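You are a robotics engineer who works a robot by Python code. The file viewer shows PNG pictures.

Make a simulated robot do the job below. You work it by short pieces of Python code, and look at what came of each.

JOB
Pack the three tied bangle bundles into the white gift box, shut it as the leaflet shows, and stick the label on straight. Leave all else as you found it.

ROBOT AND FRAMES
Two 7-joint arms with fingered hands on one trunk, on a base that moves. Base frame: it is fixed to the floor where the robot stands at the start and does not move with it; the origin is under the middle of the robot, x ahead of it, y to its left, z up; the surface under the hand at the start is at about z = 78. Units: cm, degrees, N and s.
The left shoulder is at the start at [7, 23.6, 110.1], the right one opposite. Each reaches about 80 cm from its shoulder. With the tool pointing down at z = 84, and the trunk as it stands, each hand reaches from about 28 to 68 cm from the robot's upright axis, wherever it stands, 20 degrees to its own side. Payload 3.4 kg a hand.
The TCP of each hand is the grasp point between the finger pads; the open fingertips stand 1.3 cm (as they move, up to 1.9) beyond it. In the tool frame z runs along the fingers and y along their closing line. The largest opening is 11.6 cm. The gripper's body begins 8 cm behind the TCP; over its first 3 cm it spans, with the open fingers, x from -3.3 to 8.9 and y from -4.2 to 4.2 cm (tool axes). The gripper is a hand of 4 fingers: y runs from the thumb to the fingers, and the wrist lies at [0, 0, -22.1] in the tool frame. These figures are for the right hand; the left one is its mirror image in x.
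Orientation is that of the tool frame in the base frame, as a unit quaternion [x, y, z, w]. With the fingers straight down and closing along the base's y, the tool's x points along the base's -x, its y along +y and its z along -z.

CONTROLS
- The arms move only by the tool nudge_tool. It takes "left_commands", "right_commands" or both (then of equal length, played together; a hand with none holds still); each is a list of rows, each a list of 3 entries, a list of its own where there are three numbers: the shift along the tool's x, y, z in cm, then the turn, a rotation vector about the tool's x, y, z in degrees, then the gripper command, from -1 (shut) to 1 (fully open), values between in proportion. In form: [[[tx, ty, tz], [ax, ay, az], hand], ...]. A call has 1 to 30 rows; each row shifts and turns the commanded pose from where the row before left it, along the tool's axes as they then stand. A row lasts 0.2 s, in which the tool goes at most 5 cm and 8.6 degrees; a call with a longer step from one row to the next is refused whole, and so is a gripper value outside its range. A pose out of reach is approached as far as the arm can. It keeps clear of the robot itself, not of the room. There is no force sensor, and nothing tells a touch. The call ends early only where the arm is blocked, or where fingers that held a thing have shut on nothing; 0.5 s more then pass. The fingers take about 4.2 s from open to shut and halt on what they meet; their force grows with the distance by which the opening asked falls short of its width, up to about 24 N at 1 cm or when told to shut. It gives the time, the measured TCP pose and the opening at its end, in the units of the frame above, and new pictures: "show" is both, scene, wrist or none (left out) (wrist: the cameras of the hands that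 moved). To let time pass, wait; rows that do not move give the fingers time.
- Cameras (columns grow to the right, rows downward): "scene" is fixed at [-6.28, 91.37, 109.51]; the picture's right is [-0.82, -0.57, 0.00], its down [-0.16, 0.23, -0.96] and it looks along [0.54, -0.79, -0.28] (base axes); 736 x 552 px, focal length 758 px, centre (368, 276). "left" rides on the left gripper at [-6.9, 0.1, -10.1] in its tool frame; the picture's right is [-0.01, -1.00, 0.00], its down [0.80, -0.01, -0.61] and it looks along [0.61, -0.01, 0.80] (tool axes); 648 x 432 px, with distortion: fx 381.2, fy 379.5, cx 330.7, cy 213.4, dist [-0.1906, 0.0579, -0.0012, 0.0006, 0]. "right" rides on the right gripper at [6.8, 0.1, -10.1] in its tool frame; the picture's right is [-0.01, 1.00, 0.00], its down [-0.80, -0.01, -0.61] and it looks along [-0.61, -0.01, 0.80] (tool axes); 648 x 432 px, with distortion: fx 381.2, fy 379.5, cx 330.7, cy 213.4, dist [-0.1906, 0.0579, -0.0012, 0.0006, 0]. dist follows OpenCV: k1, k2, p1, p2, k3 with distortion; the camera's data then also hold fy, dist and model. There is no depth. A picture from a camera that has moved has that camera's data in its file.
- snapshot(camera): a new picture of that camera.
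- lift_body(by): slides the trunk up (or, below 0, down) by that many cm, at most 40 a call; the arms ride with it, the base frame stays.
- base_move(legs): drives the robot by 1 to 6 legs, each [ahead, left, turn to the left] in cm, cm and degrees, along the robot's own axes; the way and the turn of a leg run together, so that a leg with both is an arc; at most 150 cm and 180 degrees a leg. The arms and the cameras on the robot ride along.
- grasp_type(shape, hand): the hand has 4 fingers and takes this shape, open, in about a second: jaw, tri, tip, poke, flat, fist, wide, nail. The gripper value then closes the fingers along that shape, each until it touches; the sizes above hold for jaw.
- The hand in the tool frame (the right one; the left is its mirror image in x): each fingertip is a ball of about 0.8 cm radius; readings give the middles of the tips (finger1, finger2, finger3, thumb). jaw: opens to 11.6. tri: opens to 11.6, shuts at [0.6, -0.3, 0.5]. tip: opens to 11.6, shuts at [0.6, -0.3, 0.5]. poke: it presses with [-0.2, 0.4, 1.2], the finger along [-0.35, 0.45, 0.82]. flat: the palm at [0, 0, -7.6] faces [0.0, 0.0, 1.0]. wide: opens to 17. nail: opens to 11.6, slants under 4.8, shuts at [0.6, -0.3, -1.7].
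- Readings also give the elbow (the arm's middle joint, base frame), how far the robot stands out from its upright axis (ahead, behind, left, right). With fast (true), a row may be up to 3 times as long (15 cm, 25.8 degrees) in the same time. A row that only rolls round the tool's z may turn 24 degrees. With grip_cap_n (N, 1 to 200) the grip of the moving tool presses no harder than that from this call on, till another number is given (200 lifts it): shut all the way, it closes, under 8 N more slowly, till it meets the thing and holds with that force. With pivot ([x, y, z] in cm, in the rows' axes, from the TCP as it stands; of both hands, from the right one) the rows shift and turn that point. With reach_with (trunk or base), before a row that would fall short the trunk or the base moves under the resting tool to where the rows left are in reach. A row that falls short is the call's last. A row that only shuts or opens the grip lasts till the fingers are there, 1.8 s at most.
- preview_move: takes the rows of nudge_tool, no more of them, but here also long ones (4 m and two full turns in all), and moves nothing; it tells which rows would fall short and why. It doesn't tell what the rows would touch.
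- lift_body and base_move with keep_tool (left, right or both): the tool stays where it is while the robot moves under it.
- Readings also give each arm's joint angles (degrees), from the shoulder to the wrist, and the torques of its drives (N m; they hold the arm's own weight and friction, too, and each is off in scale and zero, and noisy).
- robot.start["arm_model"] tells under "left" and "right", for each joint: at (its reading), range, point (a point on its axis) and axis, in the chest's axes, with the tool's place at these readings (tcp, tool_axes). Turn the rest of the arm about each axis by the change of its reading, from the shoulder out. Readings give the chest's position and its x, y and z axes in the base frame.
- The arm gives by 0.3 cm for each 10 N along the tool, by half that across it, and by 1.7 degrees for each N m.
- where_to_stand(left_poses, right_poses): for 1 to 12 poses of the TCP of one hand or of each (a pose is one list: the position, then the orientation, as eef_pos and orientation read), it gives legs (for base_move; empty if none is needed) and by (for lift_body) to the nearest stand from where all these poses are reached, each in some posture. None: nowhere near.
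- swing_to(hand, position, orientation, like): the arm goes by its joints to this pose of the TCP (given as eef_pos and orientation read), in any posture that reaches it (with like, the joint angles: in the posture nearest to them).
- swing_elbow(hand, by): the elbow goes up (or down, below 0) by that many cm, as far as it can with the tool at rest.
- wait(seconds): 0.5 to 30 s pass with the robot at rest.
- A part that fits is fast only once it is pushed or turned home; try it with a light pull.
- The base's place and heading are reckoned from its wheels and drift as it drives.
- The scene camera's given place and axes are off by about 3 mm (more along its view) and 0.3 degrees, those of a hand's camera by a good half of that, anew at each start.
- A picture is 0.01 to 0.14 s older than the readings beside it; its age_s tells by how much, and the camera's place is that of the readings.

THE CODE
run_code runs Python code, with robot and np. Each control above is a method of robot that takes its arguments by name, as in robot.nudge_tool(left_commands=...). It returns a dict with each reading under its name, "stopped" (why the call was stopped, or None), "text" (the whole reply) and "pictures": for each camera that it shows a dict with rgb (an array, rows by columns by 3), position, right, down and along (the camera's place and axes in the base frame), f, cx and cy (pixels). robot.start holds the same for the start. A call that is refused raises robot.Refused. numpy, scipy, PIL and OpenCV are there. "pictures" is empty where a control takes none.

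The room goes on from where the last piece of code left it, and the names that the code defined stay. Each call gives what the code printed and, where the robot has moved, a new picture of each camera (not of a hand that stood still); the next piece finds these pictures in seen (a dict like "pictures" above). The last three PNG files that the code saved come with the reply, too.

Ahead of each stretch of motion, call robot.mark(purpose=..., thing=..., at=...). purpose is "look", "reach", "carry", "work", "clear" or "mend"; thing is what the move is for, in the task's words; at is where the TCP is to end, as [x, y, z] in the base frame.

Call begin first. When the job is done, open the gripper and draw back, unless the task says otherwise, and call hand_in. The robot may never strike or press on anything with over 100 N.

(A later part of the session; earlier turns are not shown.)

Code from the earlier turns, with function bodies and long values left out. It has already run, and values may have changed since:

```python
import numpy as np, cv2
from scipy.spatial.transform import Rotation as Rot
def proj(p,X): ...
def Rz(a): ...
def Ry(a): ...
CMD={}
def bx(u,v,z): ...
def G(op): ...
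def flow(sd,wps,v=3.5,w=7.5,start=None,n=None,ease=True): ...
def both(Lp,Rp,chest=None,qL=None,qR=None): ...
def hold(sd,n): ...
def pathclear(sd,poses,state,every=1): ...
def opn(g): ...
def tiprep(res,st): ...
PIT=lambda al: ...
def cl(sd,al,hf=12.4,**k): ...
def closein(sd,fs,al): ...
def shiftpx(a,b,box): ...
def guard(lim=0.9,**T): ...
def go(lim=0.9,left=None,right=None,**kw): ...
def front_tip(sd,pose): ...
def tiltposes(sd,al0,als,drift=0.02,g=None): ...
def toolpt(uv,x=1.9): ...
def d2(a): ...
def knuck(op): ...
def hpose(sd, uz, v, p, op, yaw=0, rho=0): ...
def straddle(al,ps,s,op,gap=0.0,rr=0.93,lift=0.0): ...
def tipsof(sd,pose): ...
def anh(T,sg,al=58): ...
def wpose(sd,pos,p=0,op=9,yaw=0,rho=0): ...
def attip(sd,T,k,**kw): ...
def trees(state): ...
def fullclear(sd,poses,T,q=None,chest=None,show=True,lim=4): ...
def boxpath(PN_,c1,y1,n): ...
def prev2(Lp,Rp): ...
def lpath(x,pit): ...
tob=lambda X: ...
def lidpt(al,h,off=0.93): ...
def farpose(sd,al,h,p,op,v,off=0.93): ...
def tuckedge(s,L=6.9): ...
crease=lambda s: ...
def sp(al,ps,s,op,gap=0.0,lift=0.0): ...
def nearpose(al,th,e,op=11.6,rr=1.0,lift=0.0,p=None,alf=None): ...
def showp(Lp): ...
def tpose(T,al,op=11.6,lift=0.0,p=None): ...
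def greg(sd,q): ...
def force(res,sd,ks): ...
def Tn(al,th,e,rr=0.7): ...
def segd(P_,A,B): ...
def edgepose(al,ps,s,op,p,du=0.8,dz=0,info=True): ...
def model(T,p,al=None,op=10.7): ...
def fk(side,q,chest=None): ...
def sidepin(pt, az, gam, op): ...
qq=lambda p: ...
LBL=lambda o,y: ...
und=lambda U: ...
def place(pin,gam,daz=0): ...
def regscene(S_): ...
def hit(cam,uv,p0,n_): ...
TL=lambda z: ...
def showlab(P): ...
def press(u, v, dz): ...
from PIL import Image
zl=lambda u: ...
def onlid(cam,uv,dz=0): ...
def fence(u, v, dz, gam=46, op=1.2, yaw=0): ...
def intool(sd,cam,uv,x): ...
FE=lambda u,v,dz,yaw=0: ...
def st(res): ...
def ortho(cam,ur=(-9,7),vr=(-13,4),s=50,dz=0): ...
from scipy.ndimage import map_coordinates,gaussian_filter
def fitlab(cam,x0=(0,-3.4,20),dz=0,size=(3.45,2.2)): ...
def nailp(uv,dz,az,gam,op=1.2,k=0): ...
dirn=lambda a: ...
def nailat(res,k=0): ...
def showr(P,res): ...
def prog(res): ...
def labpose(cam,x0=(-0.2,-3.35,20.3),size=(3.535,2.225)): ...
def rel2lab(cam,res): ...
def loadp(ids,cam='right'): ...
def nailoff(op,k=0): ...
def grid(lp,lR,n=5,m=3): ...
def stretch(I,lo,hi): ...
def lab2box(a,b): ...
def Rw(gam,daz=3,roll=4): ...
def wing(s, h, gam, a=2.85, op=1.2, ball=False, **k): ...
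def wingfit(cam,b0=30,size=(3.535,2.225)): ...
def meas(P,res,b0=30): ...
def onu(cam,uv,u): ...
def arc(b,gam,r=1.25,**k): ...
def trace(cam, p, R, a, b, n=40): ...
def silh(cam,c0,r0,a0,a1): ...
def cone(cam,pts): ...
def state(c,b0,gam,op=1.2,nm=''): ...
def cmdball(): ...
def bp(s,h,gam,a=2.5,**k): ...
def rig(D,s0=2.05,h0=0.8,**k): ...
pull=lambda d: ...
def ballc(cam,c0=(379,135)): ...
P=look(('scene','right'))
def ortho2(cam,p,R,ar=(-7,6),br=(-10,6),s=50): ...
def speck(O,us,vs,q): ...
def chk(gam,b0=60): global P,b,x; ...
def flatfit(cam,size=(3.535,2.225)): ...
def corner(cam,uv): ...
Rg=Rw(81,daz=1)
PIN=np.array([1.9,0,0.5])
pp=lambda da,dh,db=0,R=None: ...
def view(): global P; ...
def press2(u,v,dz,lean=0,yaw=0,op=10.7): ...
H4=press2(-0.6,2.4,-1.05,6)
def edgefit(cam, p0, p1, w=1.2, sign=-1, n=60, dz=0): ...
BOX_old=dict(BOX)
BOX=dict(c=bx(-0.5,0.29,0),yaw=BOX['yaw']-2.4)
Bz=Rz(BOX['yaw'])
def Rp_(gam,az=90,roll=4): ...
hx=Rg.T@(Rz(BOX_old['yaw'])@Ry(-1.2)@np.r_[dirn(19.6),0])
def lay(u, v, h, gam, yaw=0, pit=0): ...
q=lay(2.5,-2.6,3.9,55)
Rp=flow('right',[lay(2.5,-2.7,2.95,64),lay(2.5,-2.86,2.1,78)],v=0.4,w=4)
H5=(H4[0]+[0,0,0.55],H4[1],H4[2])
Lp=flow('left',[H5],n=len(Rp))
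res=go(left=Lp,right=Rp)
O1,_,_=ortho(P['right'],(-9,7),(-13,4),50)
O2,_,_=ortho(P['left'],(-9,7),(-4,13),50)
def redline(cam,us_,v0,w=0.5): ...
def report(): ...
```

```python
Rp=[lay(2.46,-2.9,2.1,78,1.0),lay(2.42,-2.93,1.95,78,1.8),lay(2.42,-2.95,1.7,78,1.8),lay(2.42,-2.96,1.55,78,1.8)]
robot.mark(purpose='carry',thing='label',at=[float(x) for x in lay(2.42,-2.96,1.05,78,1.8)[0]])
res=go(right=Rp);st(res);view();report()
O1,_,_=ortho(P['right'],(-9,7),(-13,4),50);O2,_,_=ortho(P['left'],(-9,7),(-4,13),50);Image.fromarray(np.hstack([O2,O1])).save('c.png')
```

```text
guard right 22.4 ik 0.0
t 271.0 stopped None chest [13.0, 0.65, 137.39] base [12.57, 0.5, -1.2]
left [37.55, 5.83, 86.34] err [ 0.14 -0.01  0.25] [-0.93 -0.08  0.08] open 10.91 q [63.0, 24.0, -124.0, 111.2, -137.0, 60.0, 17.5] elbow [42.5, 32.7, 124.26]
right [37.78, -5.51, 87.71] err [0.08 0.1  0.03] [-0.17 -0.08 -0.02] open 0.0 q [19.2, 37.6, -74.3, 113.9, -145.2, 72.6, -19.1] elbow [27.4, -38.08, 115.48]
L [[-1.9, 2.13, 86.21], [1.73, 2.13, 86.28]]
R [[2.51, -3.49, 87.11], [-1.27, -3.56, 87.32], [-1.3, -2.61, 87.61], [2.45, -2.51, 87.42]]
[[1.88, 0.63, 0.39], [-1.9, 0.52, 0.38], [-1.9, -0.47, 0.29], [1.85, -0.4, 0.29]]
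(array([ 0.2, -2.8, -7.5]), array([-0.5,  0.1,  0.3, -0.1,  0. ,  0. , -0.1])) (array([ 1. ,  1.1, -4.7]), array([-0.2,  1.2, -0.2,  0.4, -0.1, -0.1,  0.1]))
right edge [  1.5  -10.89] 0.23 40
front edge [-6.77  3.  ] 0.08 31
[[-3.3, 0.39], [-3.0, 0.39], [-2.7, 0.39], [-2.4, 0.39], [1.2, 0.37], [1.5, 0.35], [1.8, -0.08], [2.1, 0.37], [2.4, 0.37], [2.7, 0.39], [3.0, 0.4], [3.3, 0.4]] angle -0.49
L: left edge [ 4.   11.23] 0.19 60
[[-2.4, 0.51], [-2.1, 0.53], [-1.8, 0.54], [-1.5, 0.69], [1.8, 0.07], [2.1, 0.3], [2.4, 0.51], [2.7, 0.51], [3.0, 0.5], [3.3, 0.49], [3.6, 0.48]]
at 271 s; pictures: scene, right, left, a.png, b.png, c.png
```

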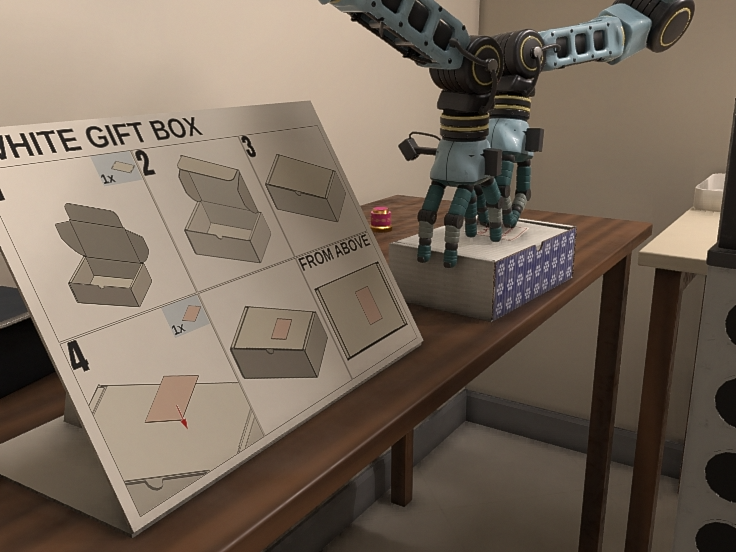

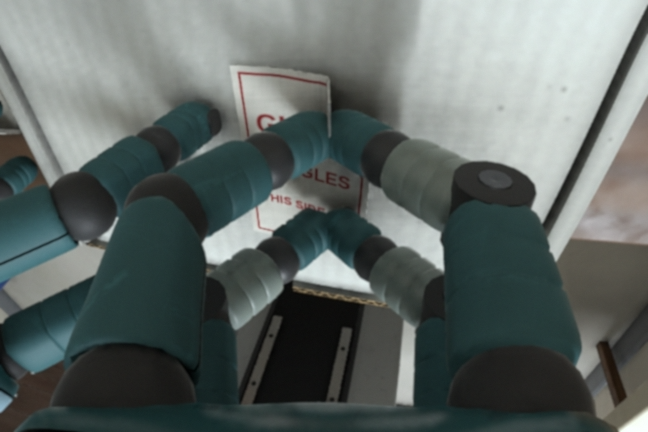

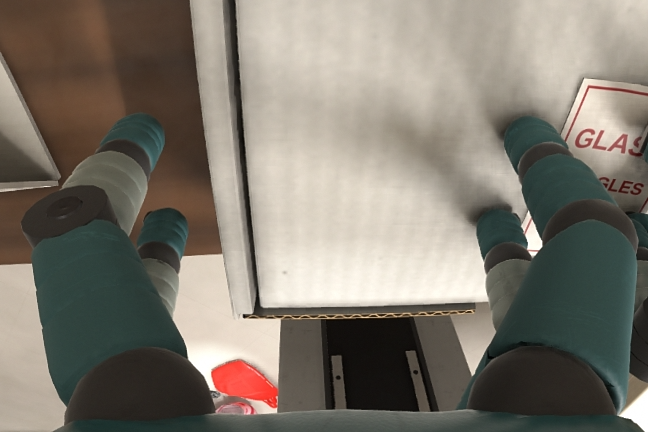

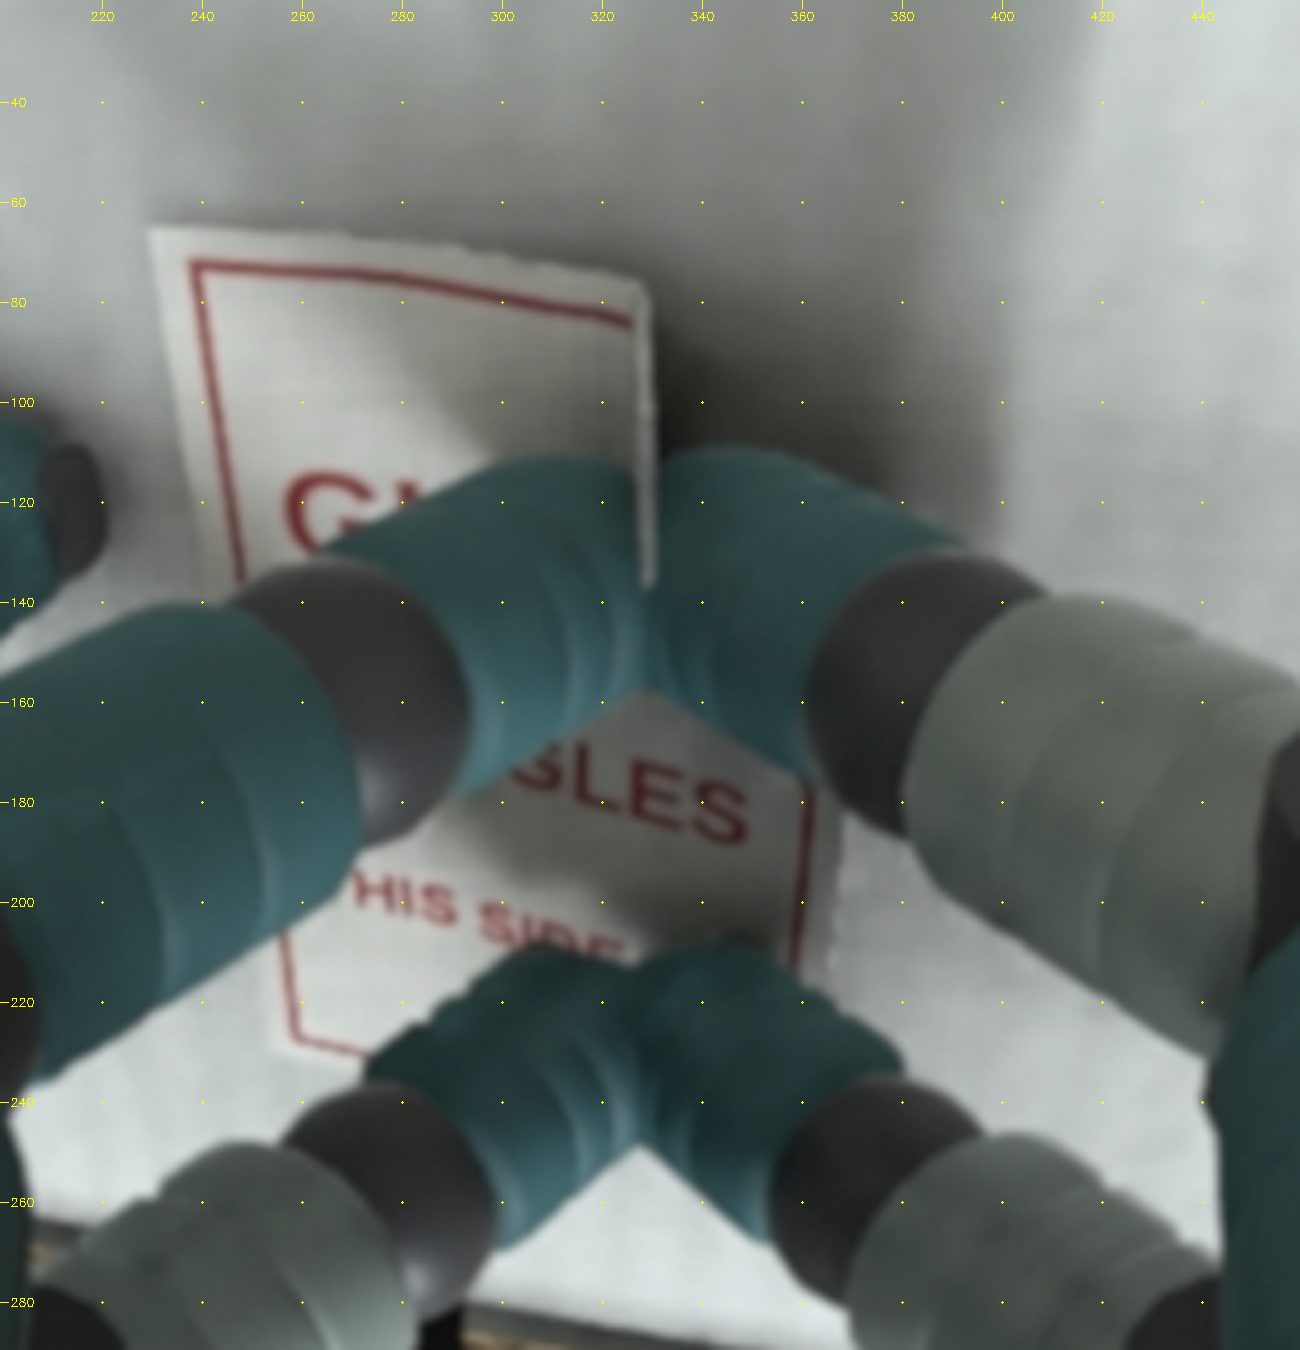

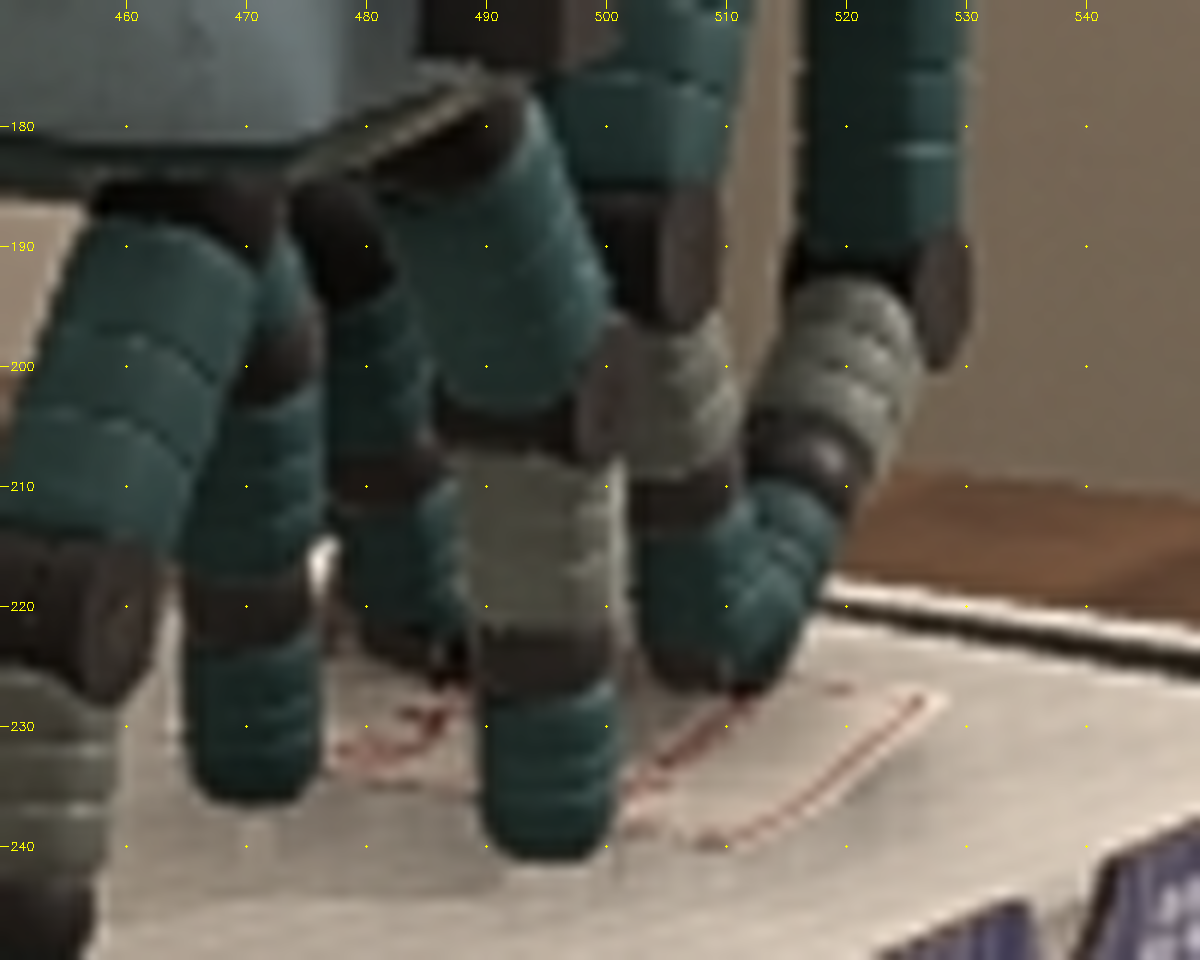

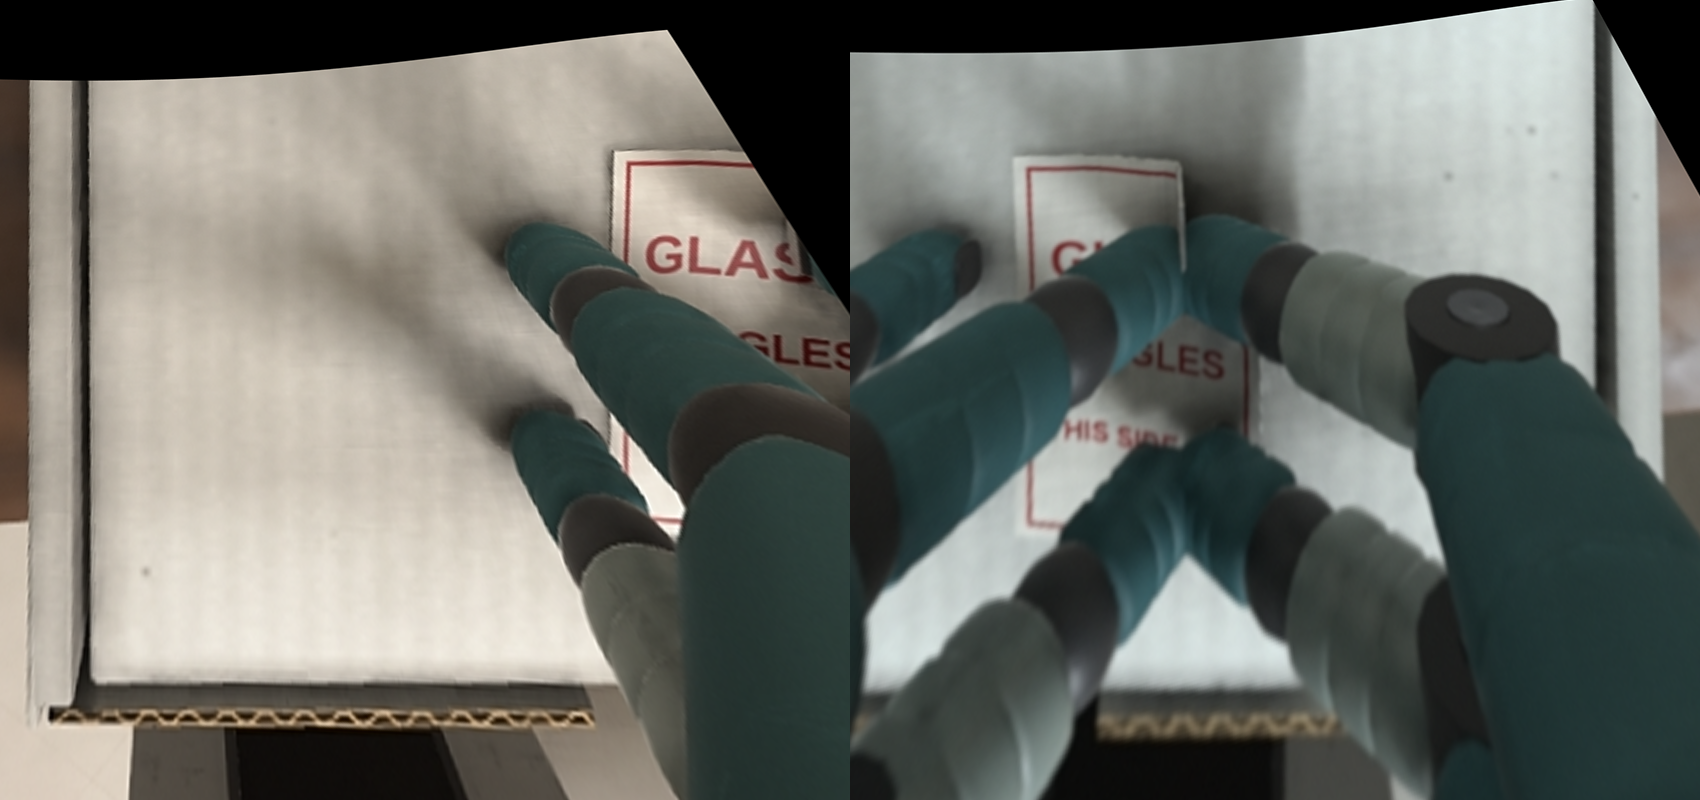

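```python
Rp=[lay(2.44,-2.97,1.3,78,1.9),lay(2.46,-2.98,1.05,78,1.9,pit=1),lay(2.48,-2.98,0.88,78,1.7,pit=2.5)]
print(tob(tipsof('right',Rp[-1])).round(2),(Bz.T@Rp[-1][1]@hx).round(3),(Bz.T@CMD['right'][1]@hx).round(3))
```

```text
[[ 2.51 -3.76 86.27]
 [-1.29 -3.9  86.29]
 [-1.34 -2.33 86.62]
 [ 2.45 -2.2  86.6 ]] [1.   0.01 0.06] [1.   0.02 0.02]
at 271 s; pictures: none, as the robot has not moved
```

```python
Rp=[lay(2.44,-2.97,1.3,78,1.9),lay(2.45,-2.98,1.08,78,1.9),lay(2.45,-2.98,0.9,78,1.9)]
res=go(right=Rp);st(res);view();report()
O1,_,_=ortho(P['right'],(-9,7),(-13,4),50);O2,_,_=ortho(P['left'],(-9,7),(-4,13),50);Image.fromarray(np.hstack([O2,O1])).save('c.png')
```

```text
guard right 21.9 ik 0.0
t 272.1 stopped None chest [12.99, 0.63, 137.4] base [12.57, 0.5, -1.2]
left [37.54, 5.81, 86.29] err [ 0.13 -0.03  0.2 ] [-0.82 -0.07  0.2 ] open 10.65 q [62.9, 23.9, -124.0, 111.1, -136.9, 60.0, 17.4] elbow [42.5, 32.7, 124.26]
right [37.78, -5.57, 87.0] err [ 0.05  0.07 -0.03] [-0.05 -0.33  0.08] open 0.0 q [19.1, 37.4, -74.4, 112.9, -145.4, 71.7, -19.4] elbow [27.53, -37.83, 115.68]
L [[-1.89, 2.11, 86.15], [1.77, 2.19, 86.24]]
R [[2.51, -3.54, 86.41], [-1.26, -3.63, 86.6], [-1.3, -2.68, 86.9], [2.45, -2.56, 86.72]]
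[[1.88, 0.63, 0.39], [-1.9, 0.52, 0.38], [-1.9, -0.47, 0.29], [1.85, -0.4, 0.29]]
(array([-0.3, -0.7, -3.2]), array([-0.7,  0. ,  0.6, -0.3,  0.1,  0.1, -0.2])) (array([ 0.4,  0.5, -6.6]), array([-0.1,  0.8, -0.3,  0.3, -0.1, -0.1,  0.1]))
right edge [  1.5  -10.92] 0.12 39
front edge [-7.02  3.  ] 0.72 34
[[-3.3, 0.38], [-3.0, 0.39], [-2.7, 0.4], [-2.4, 0.4], [-2.1, 0.39], [1.5, 0.46], [1.8, -0.03], [2.1, 0.45], [2.4, 0.47], [2.7, 0.48], [3.0, 0.48], [3.3, 0.49]] angle 0.33
L: left edge [ 4.   11.23] 0.23 60
[[-3.0, 0.69], [-2.1, 0.58], [-1.8, 0.58], [-1.5, 0.58], [1.8, 0.08], [2.1, 0.19], [2.4, 0.58], [2.7, 0.58], [3.0, 0.57], [3.3, 0.57], [3.6, 0.57]]
at 272 s; pictures: scene, right, a.png, b.png, c.png
```

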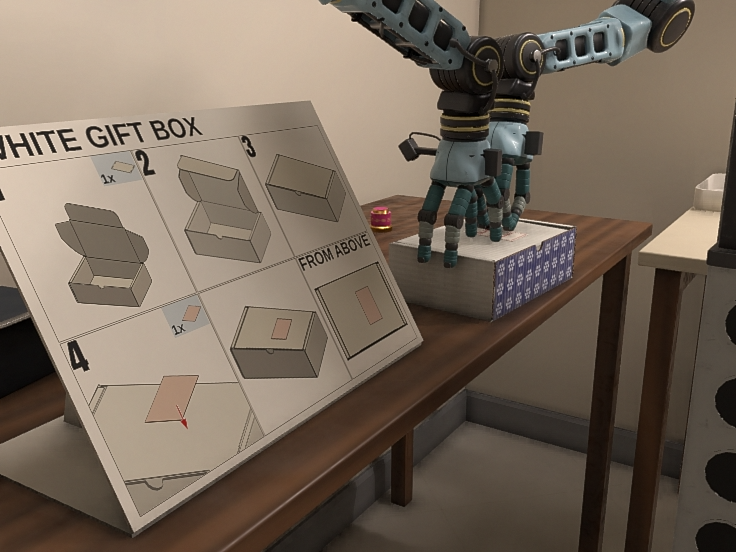

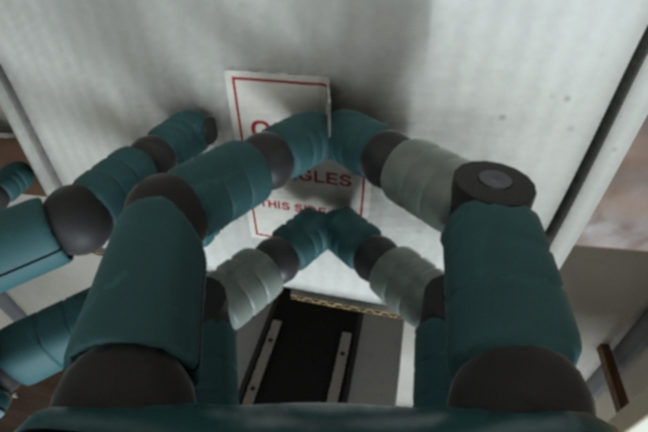

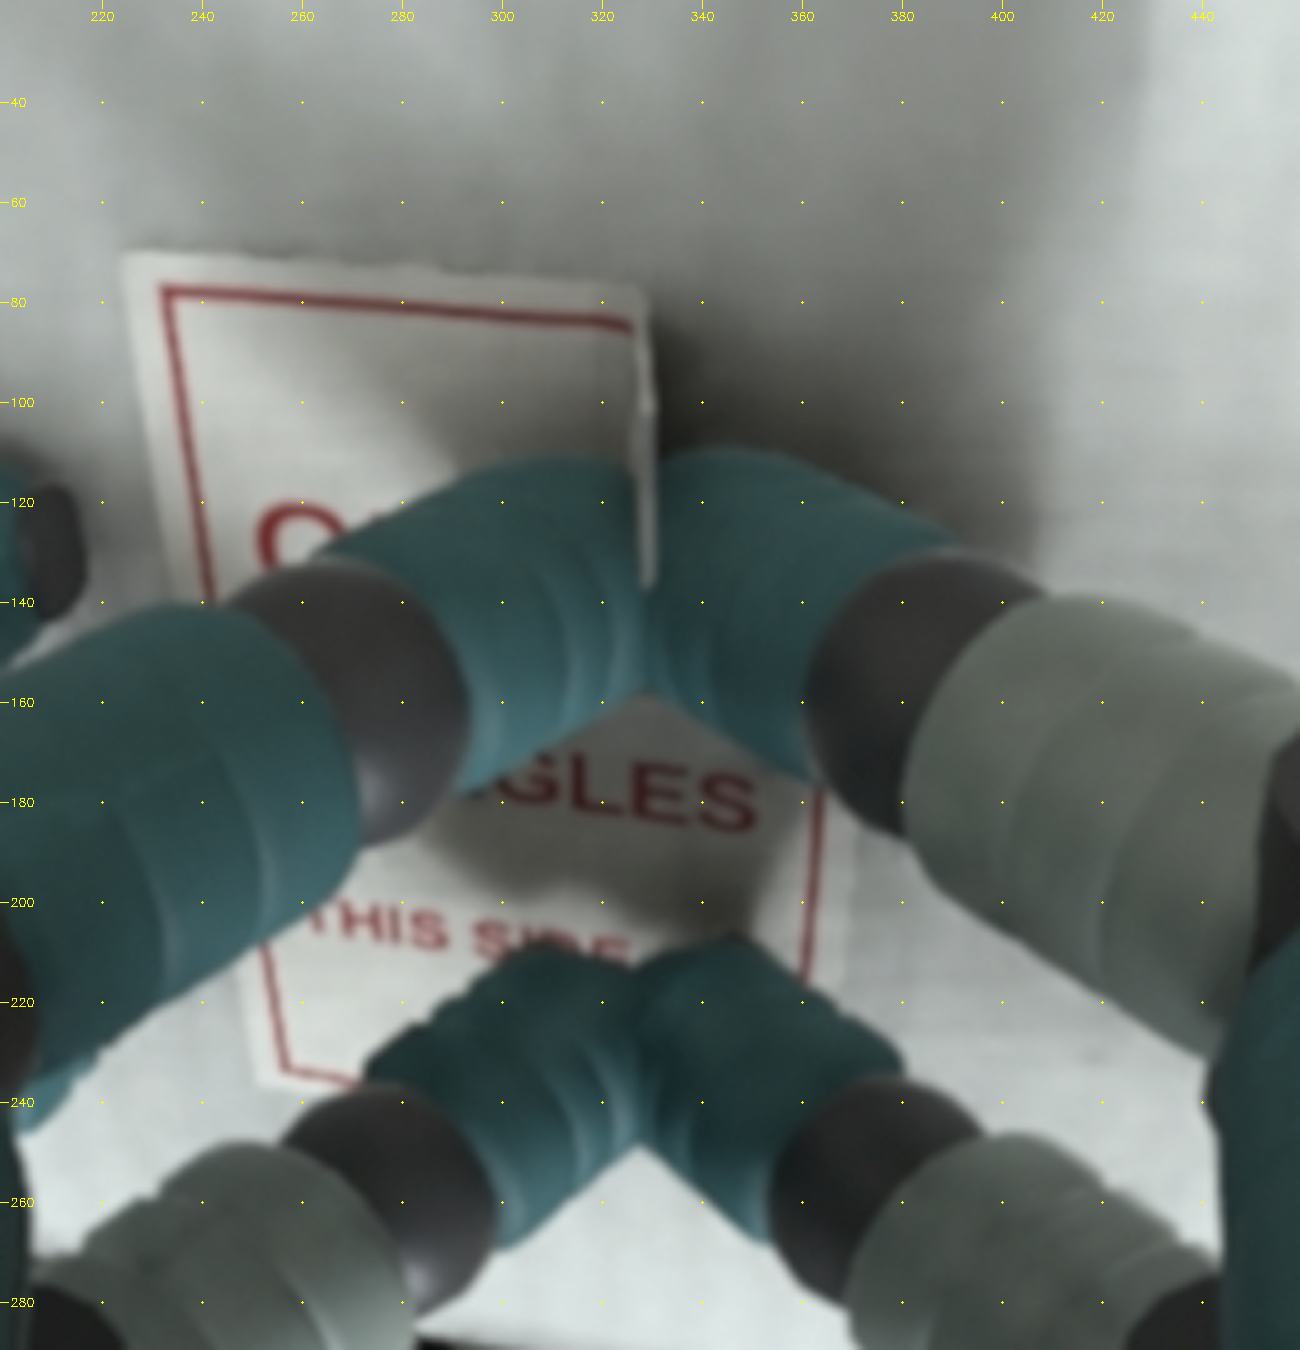

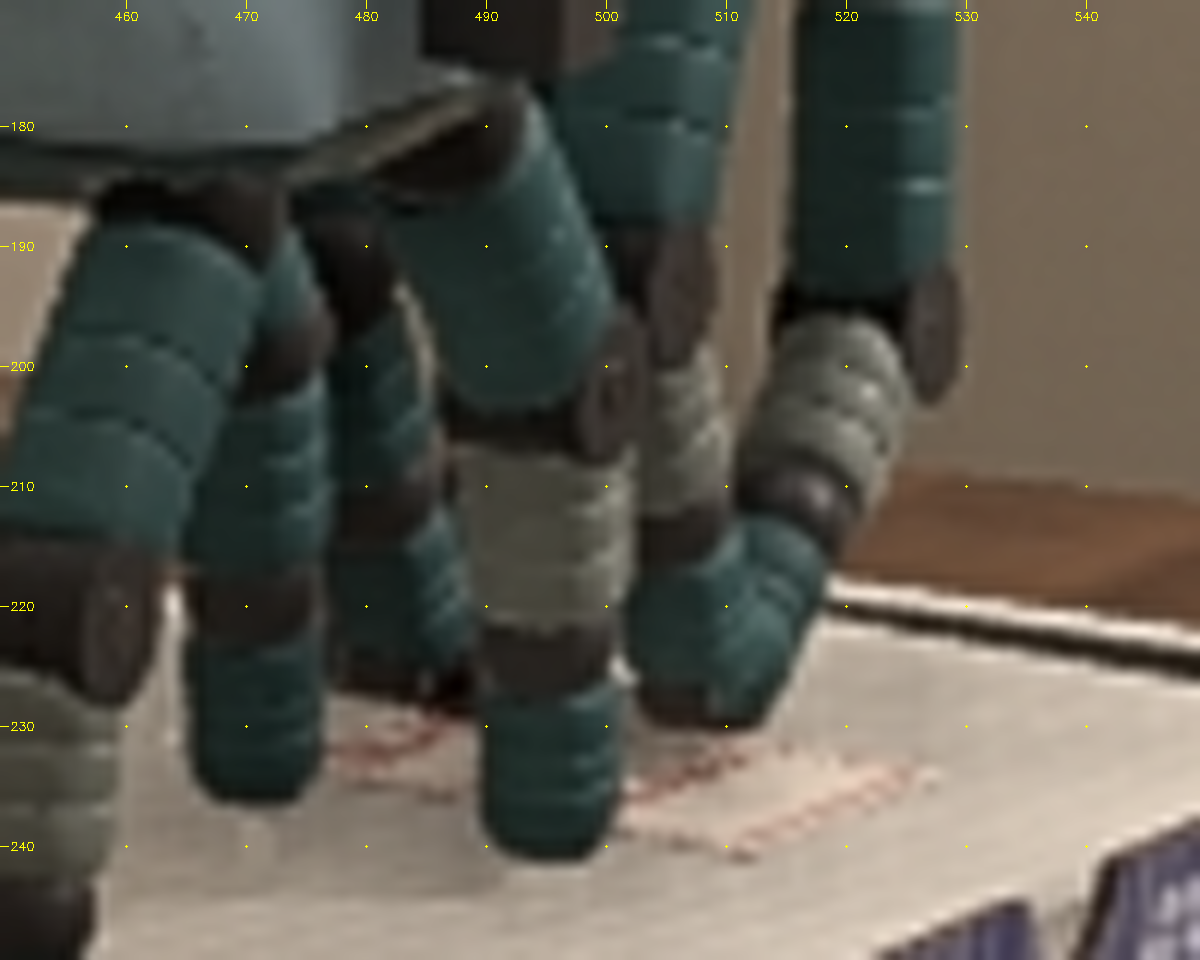

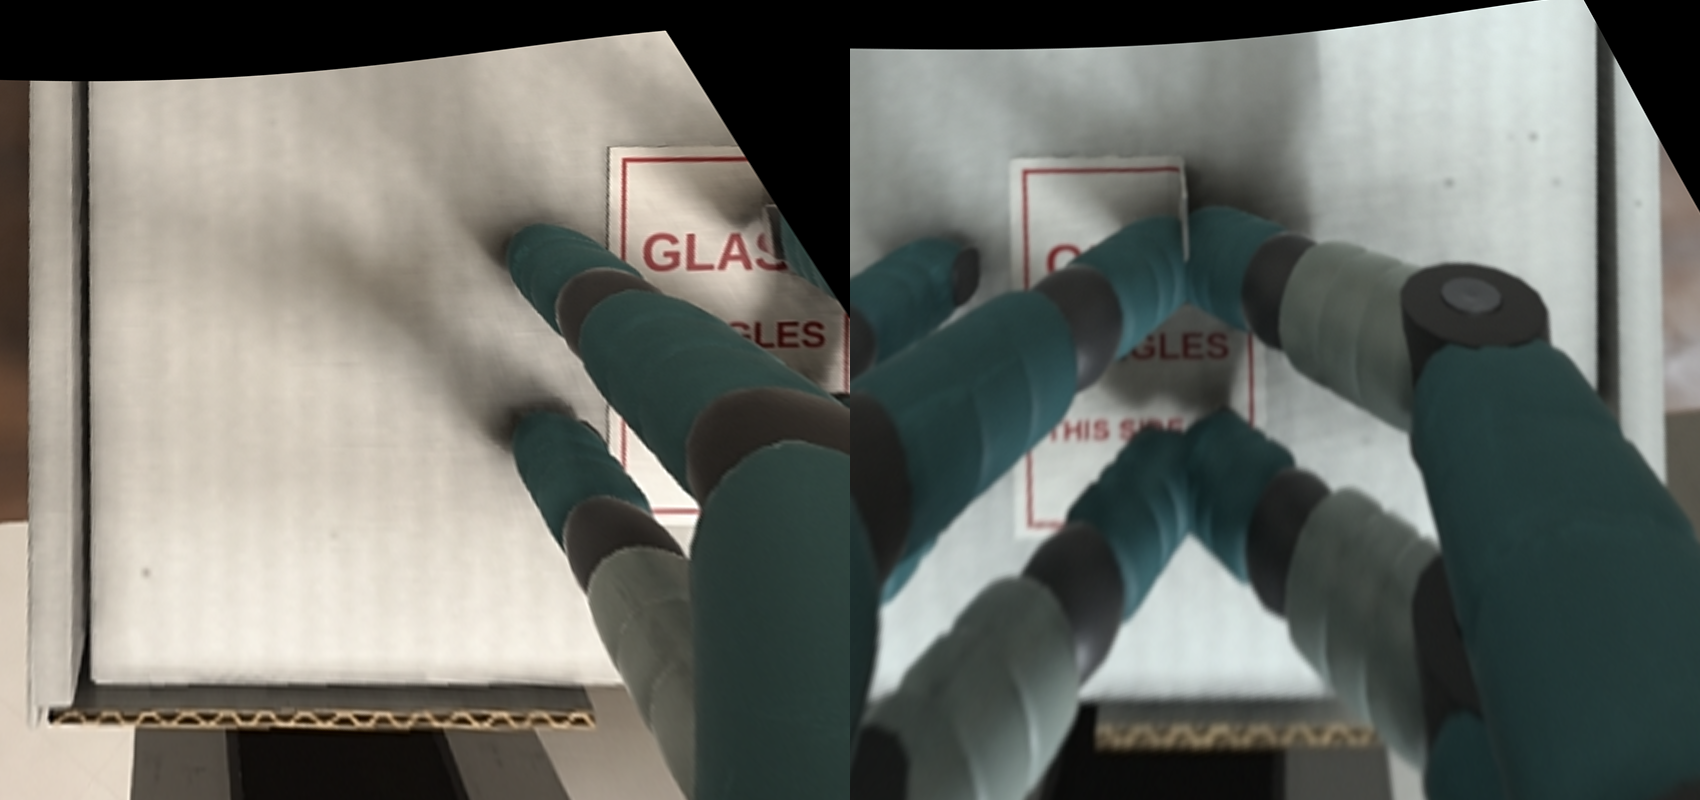

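```python
LF=dict(c=np.array([0.02,-1.82]),a=0.3);print(cmdball())
Rp=[bp(0.98,0.85,75,a=2.45,op=0.1),bp(1.05,0.9,69,a=2.45,op=0.55),bp(1.15,0.92,62,a=2.45,op=1.0),bp(1.25,0.95,55,a=2.45),bp(1.32,0.95,49,a=2.45),bp(1.35,0.95,46,a=2.45)]
Rp=[(a,b,G(1.2)) for a,b,g in Rp]
T3=press2(1.3,-0.1,-1.0,0)
Lp=hold('left',4)+flow('left',[press2(0,2.0,0.5,4),press2(1.3,-0.05,0.55,0),press2(1.3,-0.1,-0.3,0),T3],n=8);Rp+=[Rp[-1]]*(len(Lp)-len(Rp))
print(np.array([tob(tipsof('left',q))[[0,2],1:].ravel() for q in Lp]).round(2));print(prev2(Lp,Rp));both(Lp,Rp)
print(tob(tipsof('right',Rp[-1])).round(2))
```

```text
[2.47 1.71 0.61]
[[14.3  85.28  2.18 85.9 ]
 [14.3  85.28  2.18 85.9 ]
 [14.3  85.28  2.18 85.9 ]
 [14.3  85.28  2.18 85.9 ]
 [14.33 85.7   2.16 86.22]
 [14.32 86.44  2.07 86.75]
 [14.09 86.95  1.79 86.98]
 [13.19 87.32  0.89 87.06]
 [12.35 87.59  0.07 87.03]
 [12.19 87.22 -0.09 86.55]
 [12.18 86.45 -0.1  85.78]
 [12.18 86.11 -0.1  85.44]]
every row is in reach
True
hand-hand [1.2 1.7 2.4 2.6 2.8 2.8 2.4 1.5 0.7 0.6 0.6 0.7]
[[ 2.48 -3.99 86.5 ]
 [-1.31 -4.08 86.69]
 [-1.26 -2.06 88.63]
 [ 2.53 -1.97 88.44]]
at 272 s; pictures: scene
```

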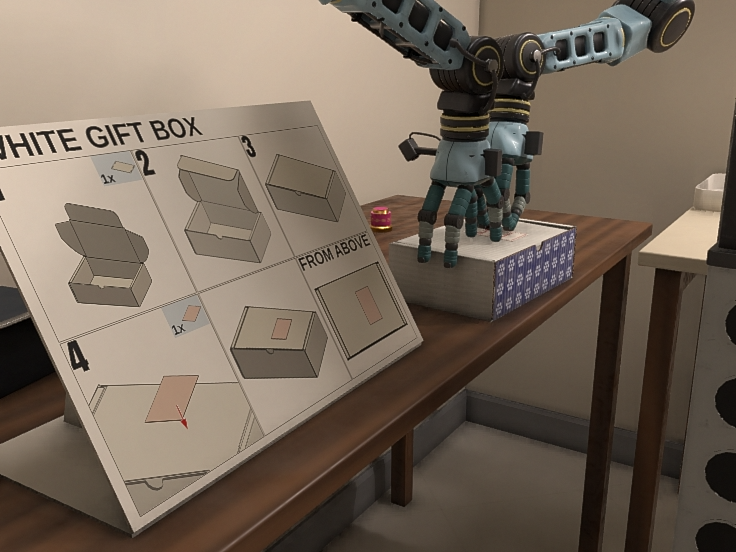

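```python
Rp=[bp(s,h,g,a=2.45,op=o) for s,h,g,o in ((1.16,0.76,77,0.1),(1.28,0.84,72,0.55),(1.38,0.9,65,0.8),(1.45,0.92,58,0.8),(1.52,0.92,51,0.8),(1.55,0.92,47,0.8))]
Rp=[(a,b,G(0.8)) for a,b,g in Rp]
RB=lambda u,v,dz:press2(u,v,dz,-1)
T3=RB(1.3,0.05,-1.0)
Lp=hold('left',4)+flow('left',[press2(0,2.0,0.5,4),RB(1.3,0.1,0.55),RB(1.3,0.05,-0.3),T3],n=8)+[T3]*2;Rp+=[Rp[-1]]*(len(Lp)-len(Rp))
both(Lp,Rp)
robot.mark(purpose='work',thing='label',at=[float(x) for x in T3[0]])
res=go(left=Lp,right=Rp);st(res);view()
O2,_,_=ortho(P['left'],(-9,7),(-7,13),50);Image.fromarray(O2).save('c.png')
```

```text
hand-hand [1.2 1.6 2.4 3.  3.2 3.2 2.8 2.  1.2 1.1 1.2 1.2 1.2 1.2]
guard left 8.8 ik 0.0
guard right 22.1 ik 0.0
t 275.3 stopped None chest [12.82, 0.58, 137.17] base [12.57, 0.51, -1.2]
left [39.12, 3.5, 86.9] err [ 0.11 -0.11  0.52] [-2.06 -0.19 -0.26] open 10.7 q [65.2, 14.9, -122.4, 105.0, -128.4, 65.9, 14.3] elbow [44.11, 28.37, 124.31]
right [37.71, -6.06, 87.68] err [-0.03  0.1  -0.07] [ 0.29 -0.24 -0.14] open 0.77 q [13.2, 53.5, -71.5, 109.3, -108.8, 30.6, -53.9] elbow [23.94, -43.64, 119.46]
L [[-0.45, 0.03, 86.14], [3.19, -0.1, 86.19]]
R [[2.37, -4.07, 86.53], [-1.32, -4.1, 86.77], [-1.26, -2.84, 88.16], [2.54, -2.68, 87.99]]
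[[1.82, 1.11, 0.43], [-1.88, 1.02, 0.41], [-1.86, -0.85, 0.26], [1.95, -0.91, 0.31]]
(array([  2. ,  -5.9, -17.9]), array([-0.4,  0.1,  0. ,  0.1, -0.1,  0. , -0.1])) (array([ 1.4,  1.7, -3.5]), array([-0.8,  0.9, -0.2,  0.2, -0. , -0.2,  0.1]))
at 275 s; pictures: scene, right, left, a.png, b.png, c.png
```

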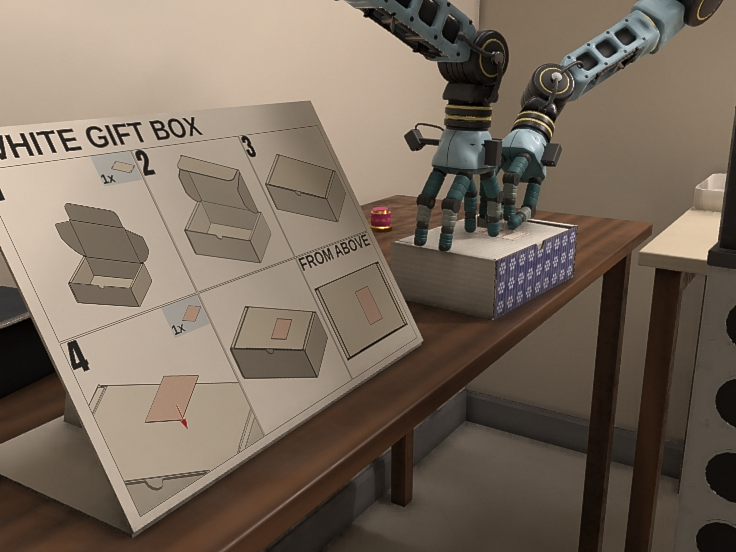

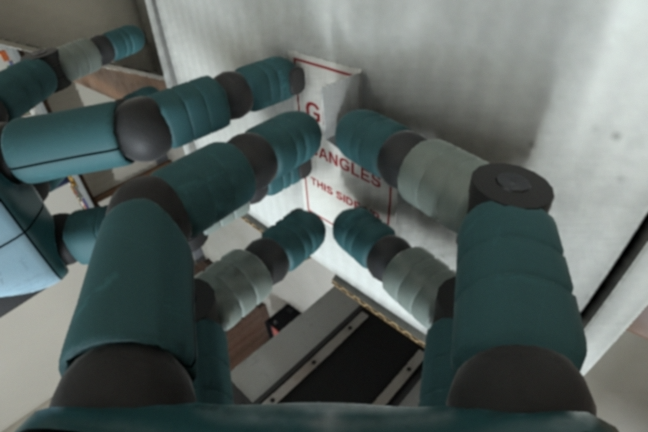

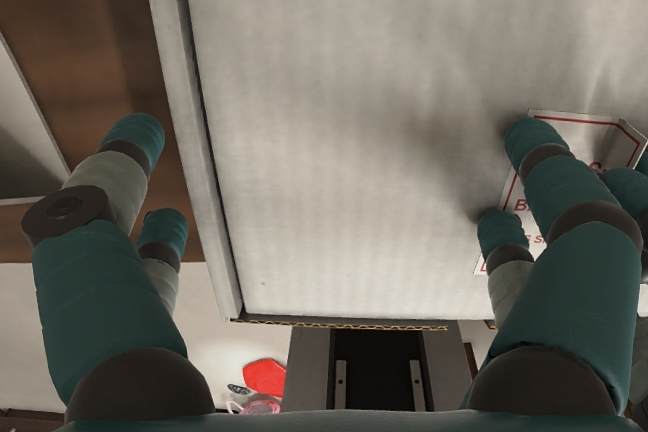

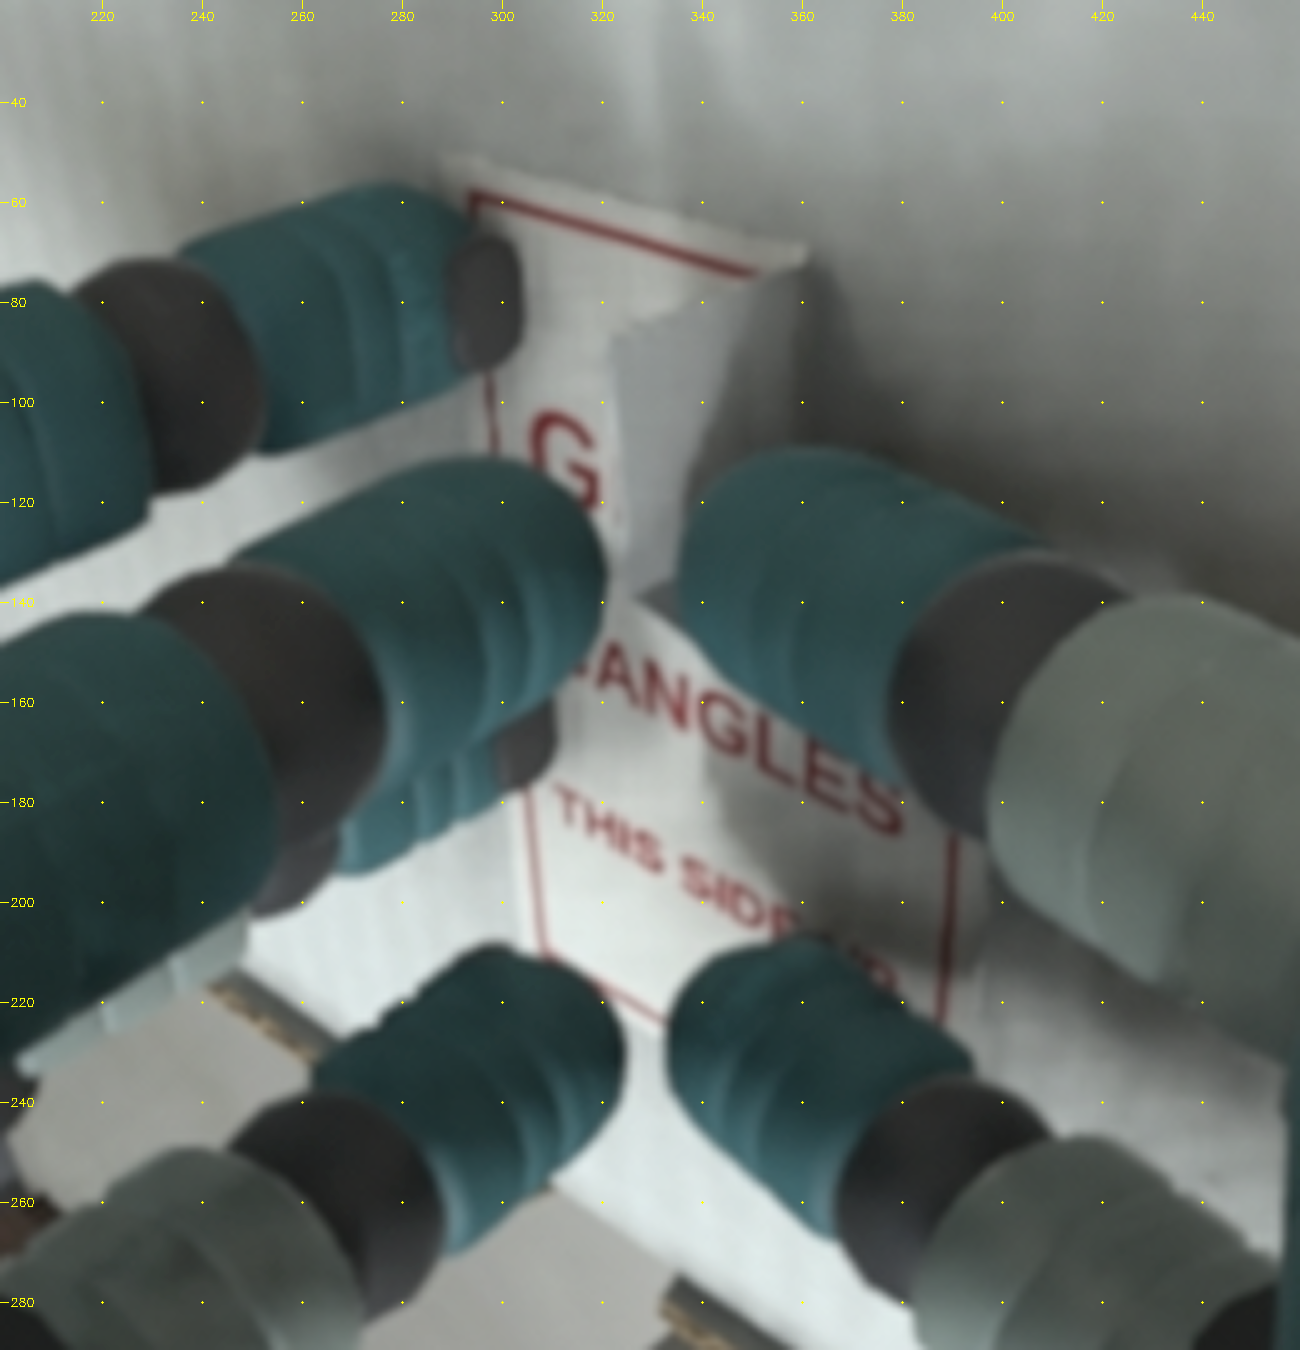

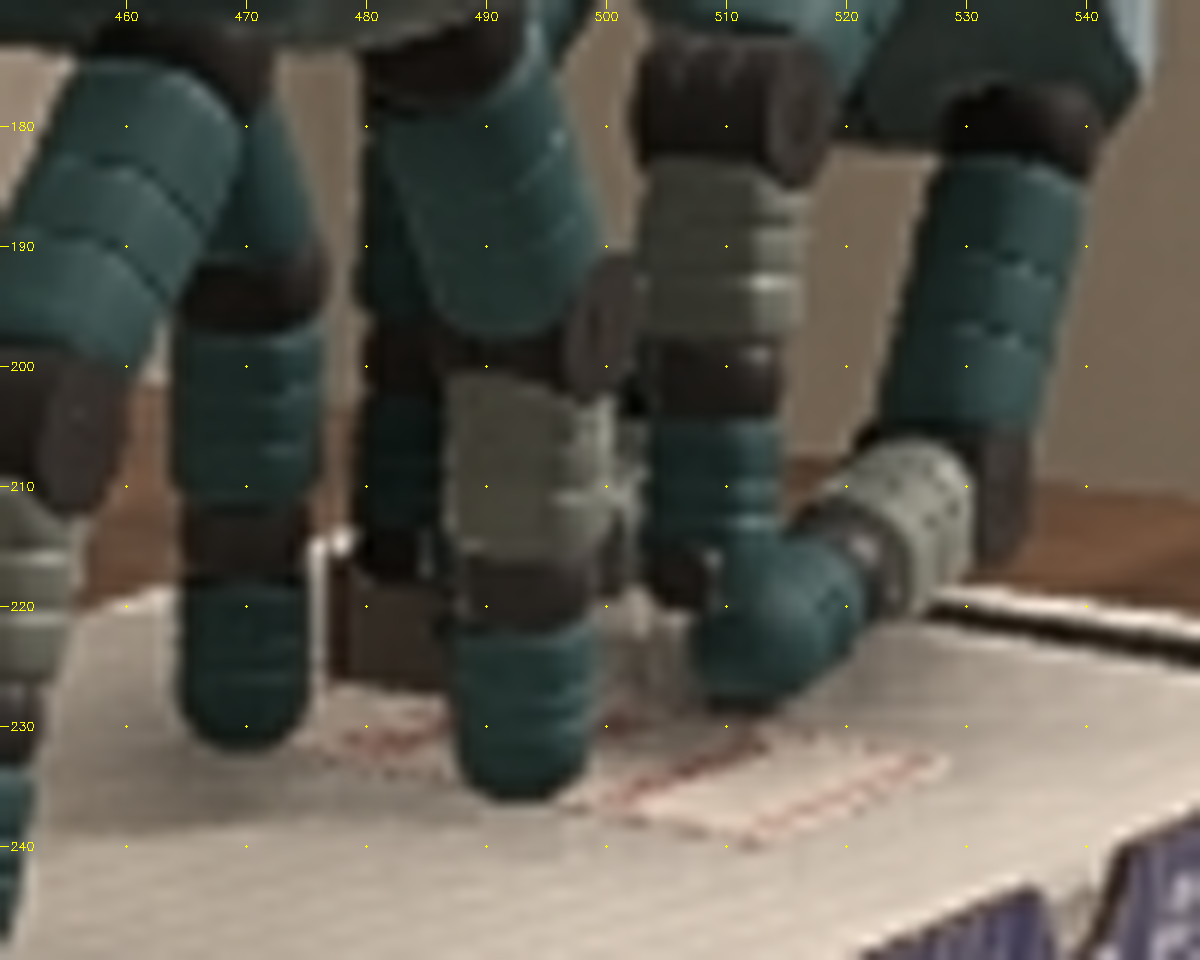

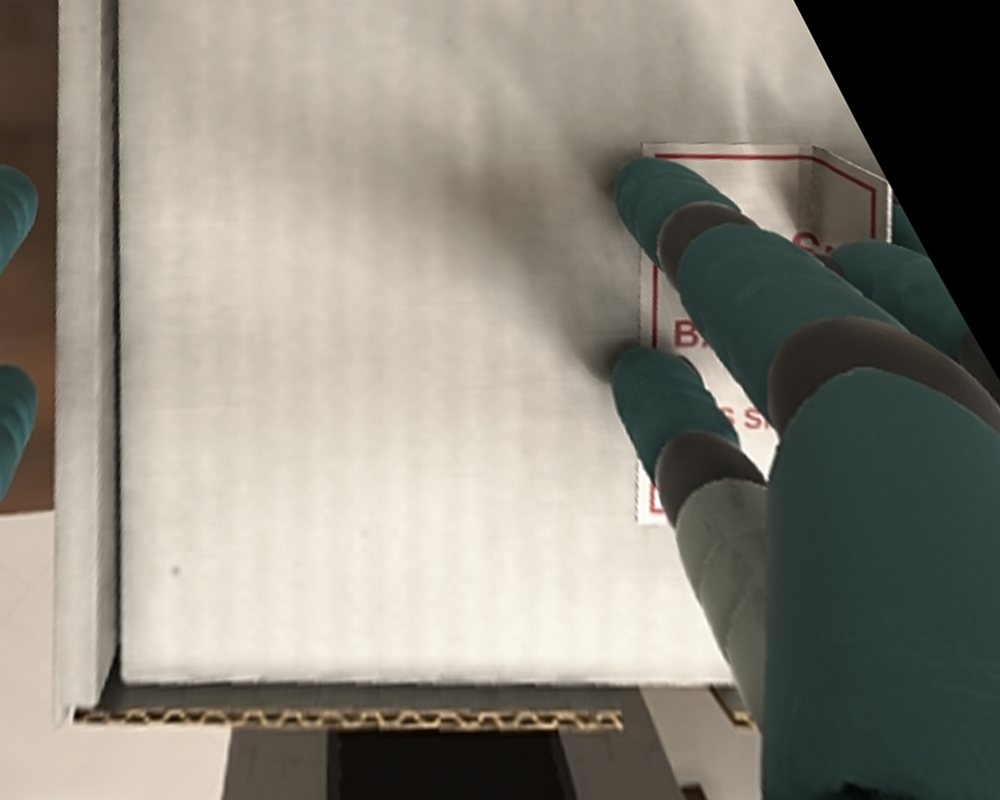

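```python
A,d,n=edgefit(P['left'],(5,10.6),(-6.3,10.6),w=0.7);print(A,np.degrees(np.arctan2(-d[1],-d[0])),n)
T4=RB(1.1,-0.6,-1.0)
Lp=[RB(1.3,0.05,-0.3),RB(1.25,0.0,0.3),RB(1.15,-0.5,0.35),RB(1.1,-0.6,-0.3),T4,T4]
Rp=hold('right',6)+[bp(s,h,47,a=2.45,op=0.8) for s,h in ((1.75,0.92),(2.05,0.92),(2.4,0.92),(2.8,0.95),(3.3,1.0),(4.0,1.1),(4.7,1.2),(5.1,1.25))];Lp+=[T4]*(len(Rp)-6)
both(Lp,Rp)
robot.mark(purpose='clear',thing='label',at=[float(x) for x in Rp[-1][0]])
res=go(left=Lp,right=Rp);st(res);view()
O1,_,_=ortho(P['right'],(-9,7),(-13,4),50);O2,_,_=ortho(P['left'],(-9,7),(-6,13),50);Image.fromarray(np.hstack([O2,O1])).save('c.png')
```

```text
[ 5.   10.63] 0.27754114531000335 60
hand-hand [1.2 1.  0.5 0.5 0.5 0.5 0.7 1.  1.3 1.7 2.2 2.9 3.6 4. ]
guard left 10.8 ik 0.0
guard right 23.2 ik 0.0
t 278.7 stopped None chest [12.81, 0.62, 137.17] base [12.57, 0.5, -1.2]
left [38.86, 3.08, 87.01] err [0.09 0.1  0.64] [-2.07 -0.43 -0.04] open 10.9 q [64.7, 13.9, -122.1, 104.6, -128.6, 66.5, 15.0] elbow [44.03, 27.61, 124.15]
right [37.49, -9.56, 87.98] err [-0.04  0.15 -0.1 ] [ 0.29 -0.24 -0.14] open 0.89 q [12.5, 59.5, -70.7, 110.4, -99.4, 29.0, -62.9] elbow [23.61, -45.36, 121.61]
L [[-0.71, -0.59, 86.24], [3.15, -0.6, 86.3]]
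R [[2.43, -7.54, 86.74], [-1.4, -7.7, 86.93], [-1.37, -6.01, 88.6], [2.54, -5.9, 88.49]]
[[1.88, 1.14, 0.51], [-1.96, 1.19, 0.45], [-1.97, -1.19, 0.39], [1.94, -1.25, 0.36]]
(array([  1.1,  -8.4, -18.6]), array([-0.2, -0.4,  0.3, -0.3,  0.1,  0.1, -0.1])) (array([ 1.4,  1.6, -5.4]), array([-1. ,  1.1, -0.4,  0.4, -0.1, -0.3,  0.1]))
at 279 s; pictures: scene, right, left, a.png, b.png, c.png
```

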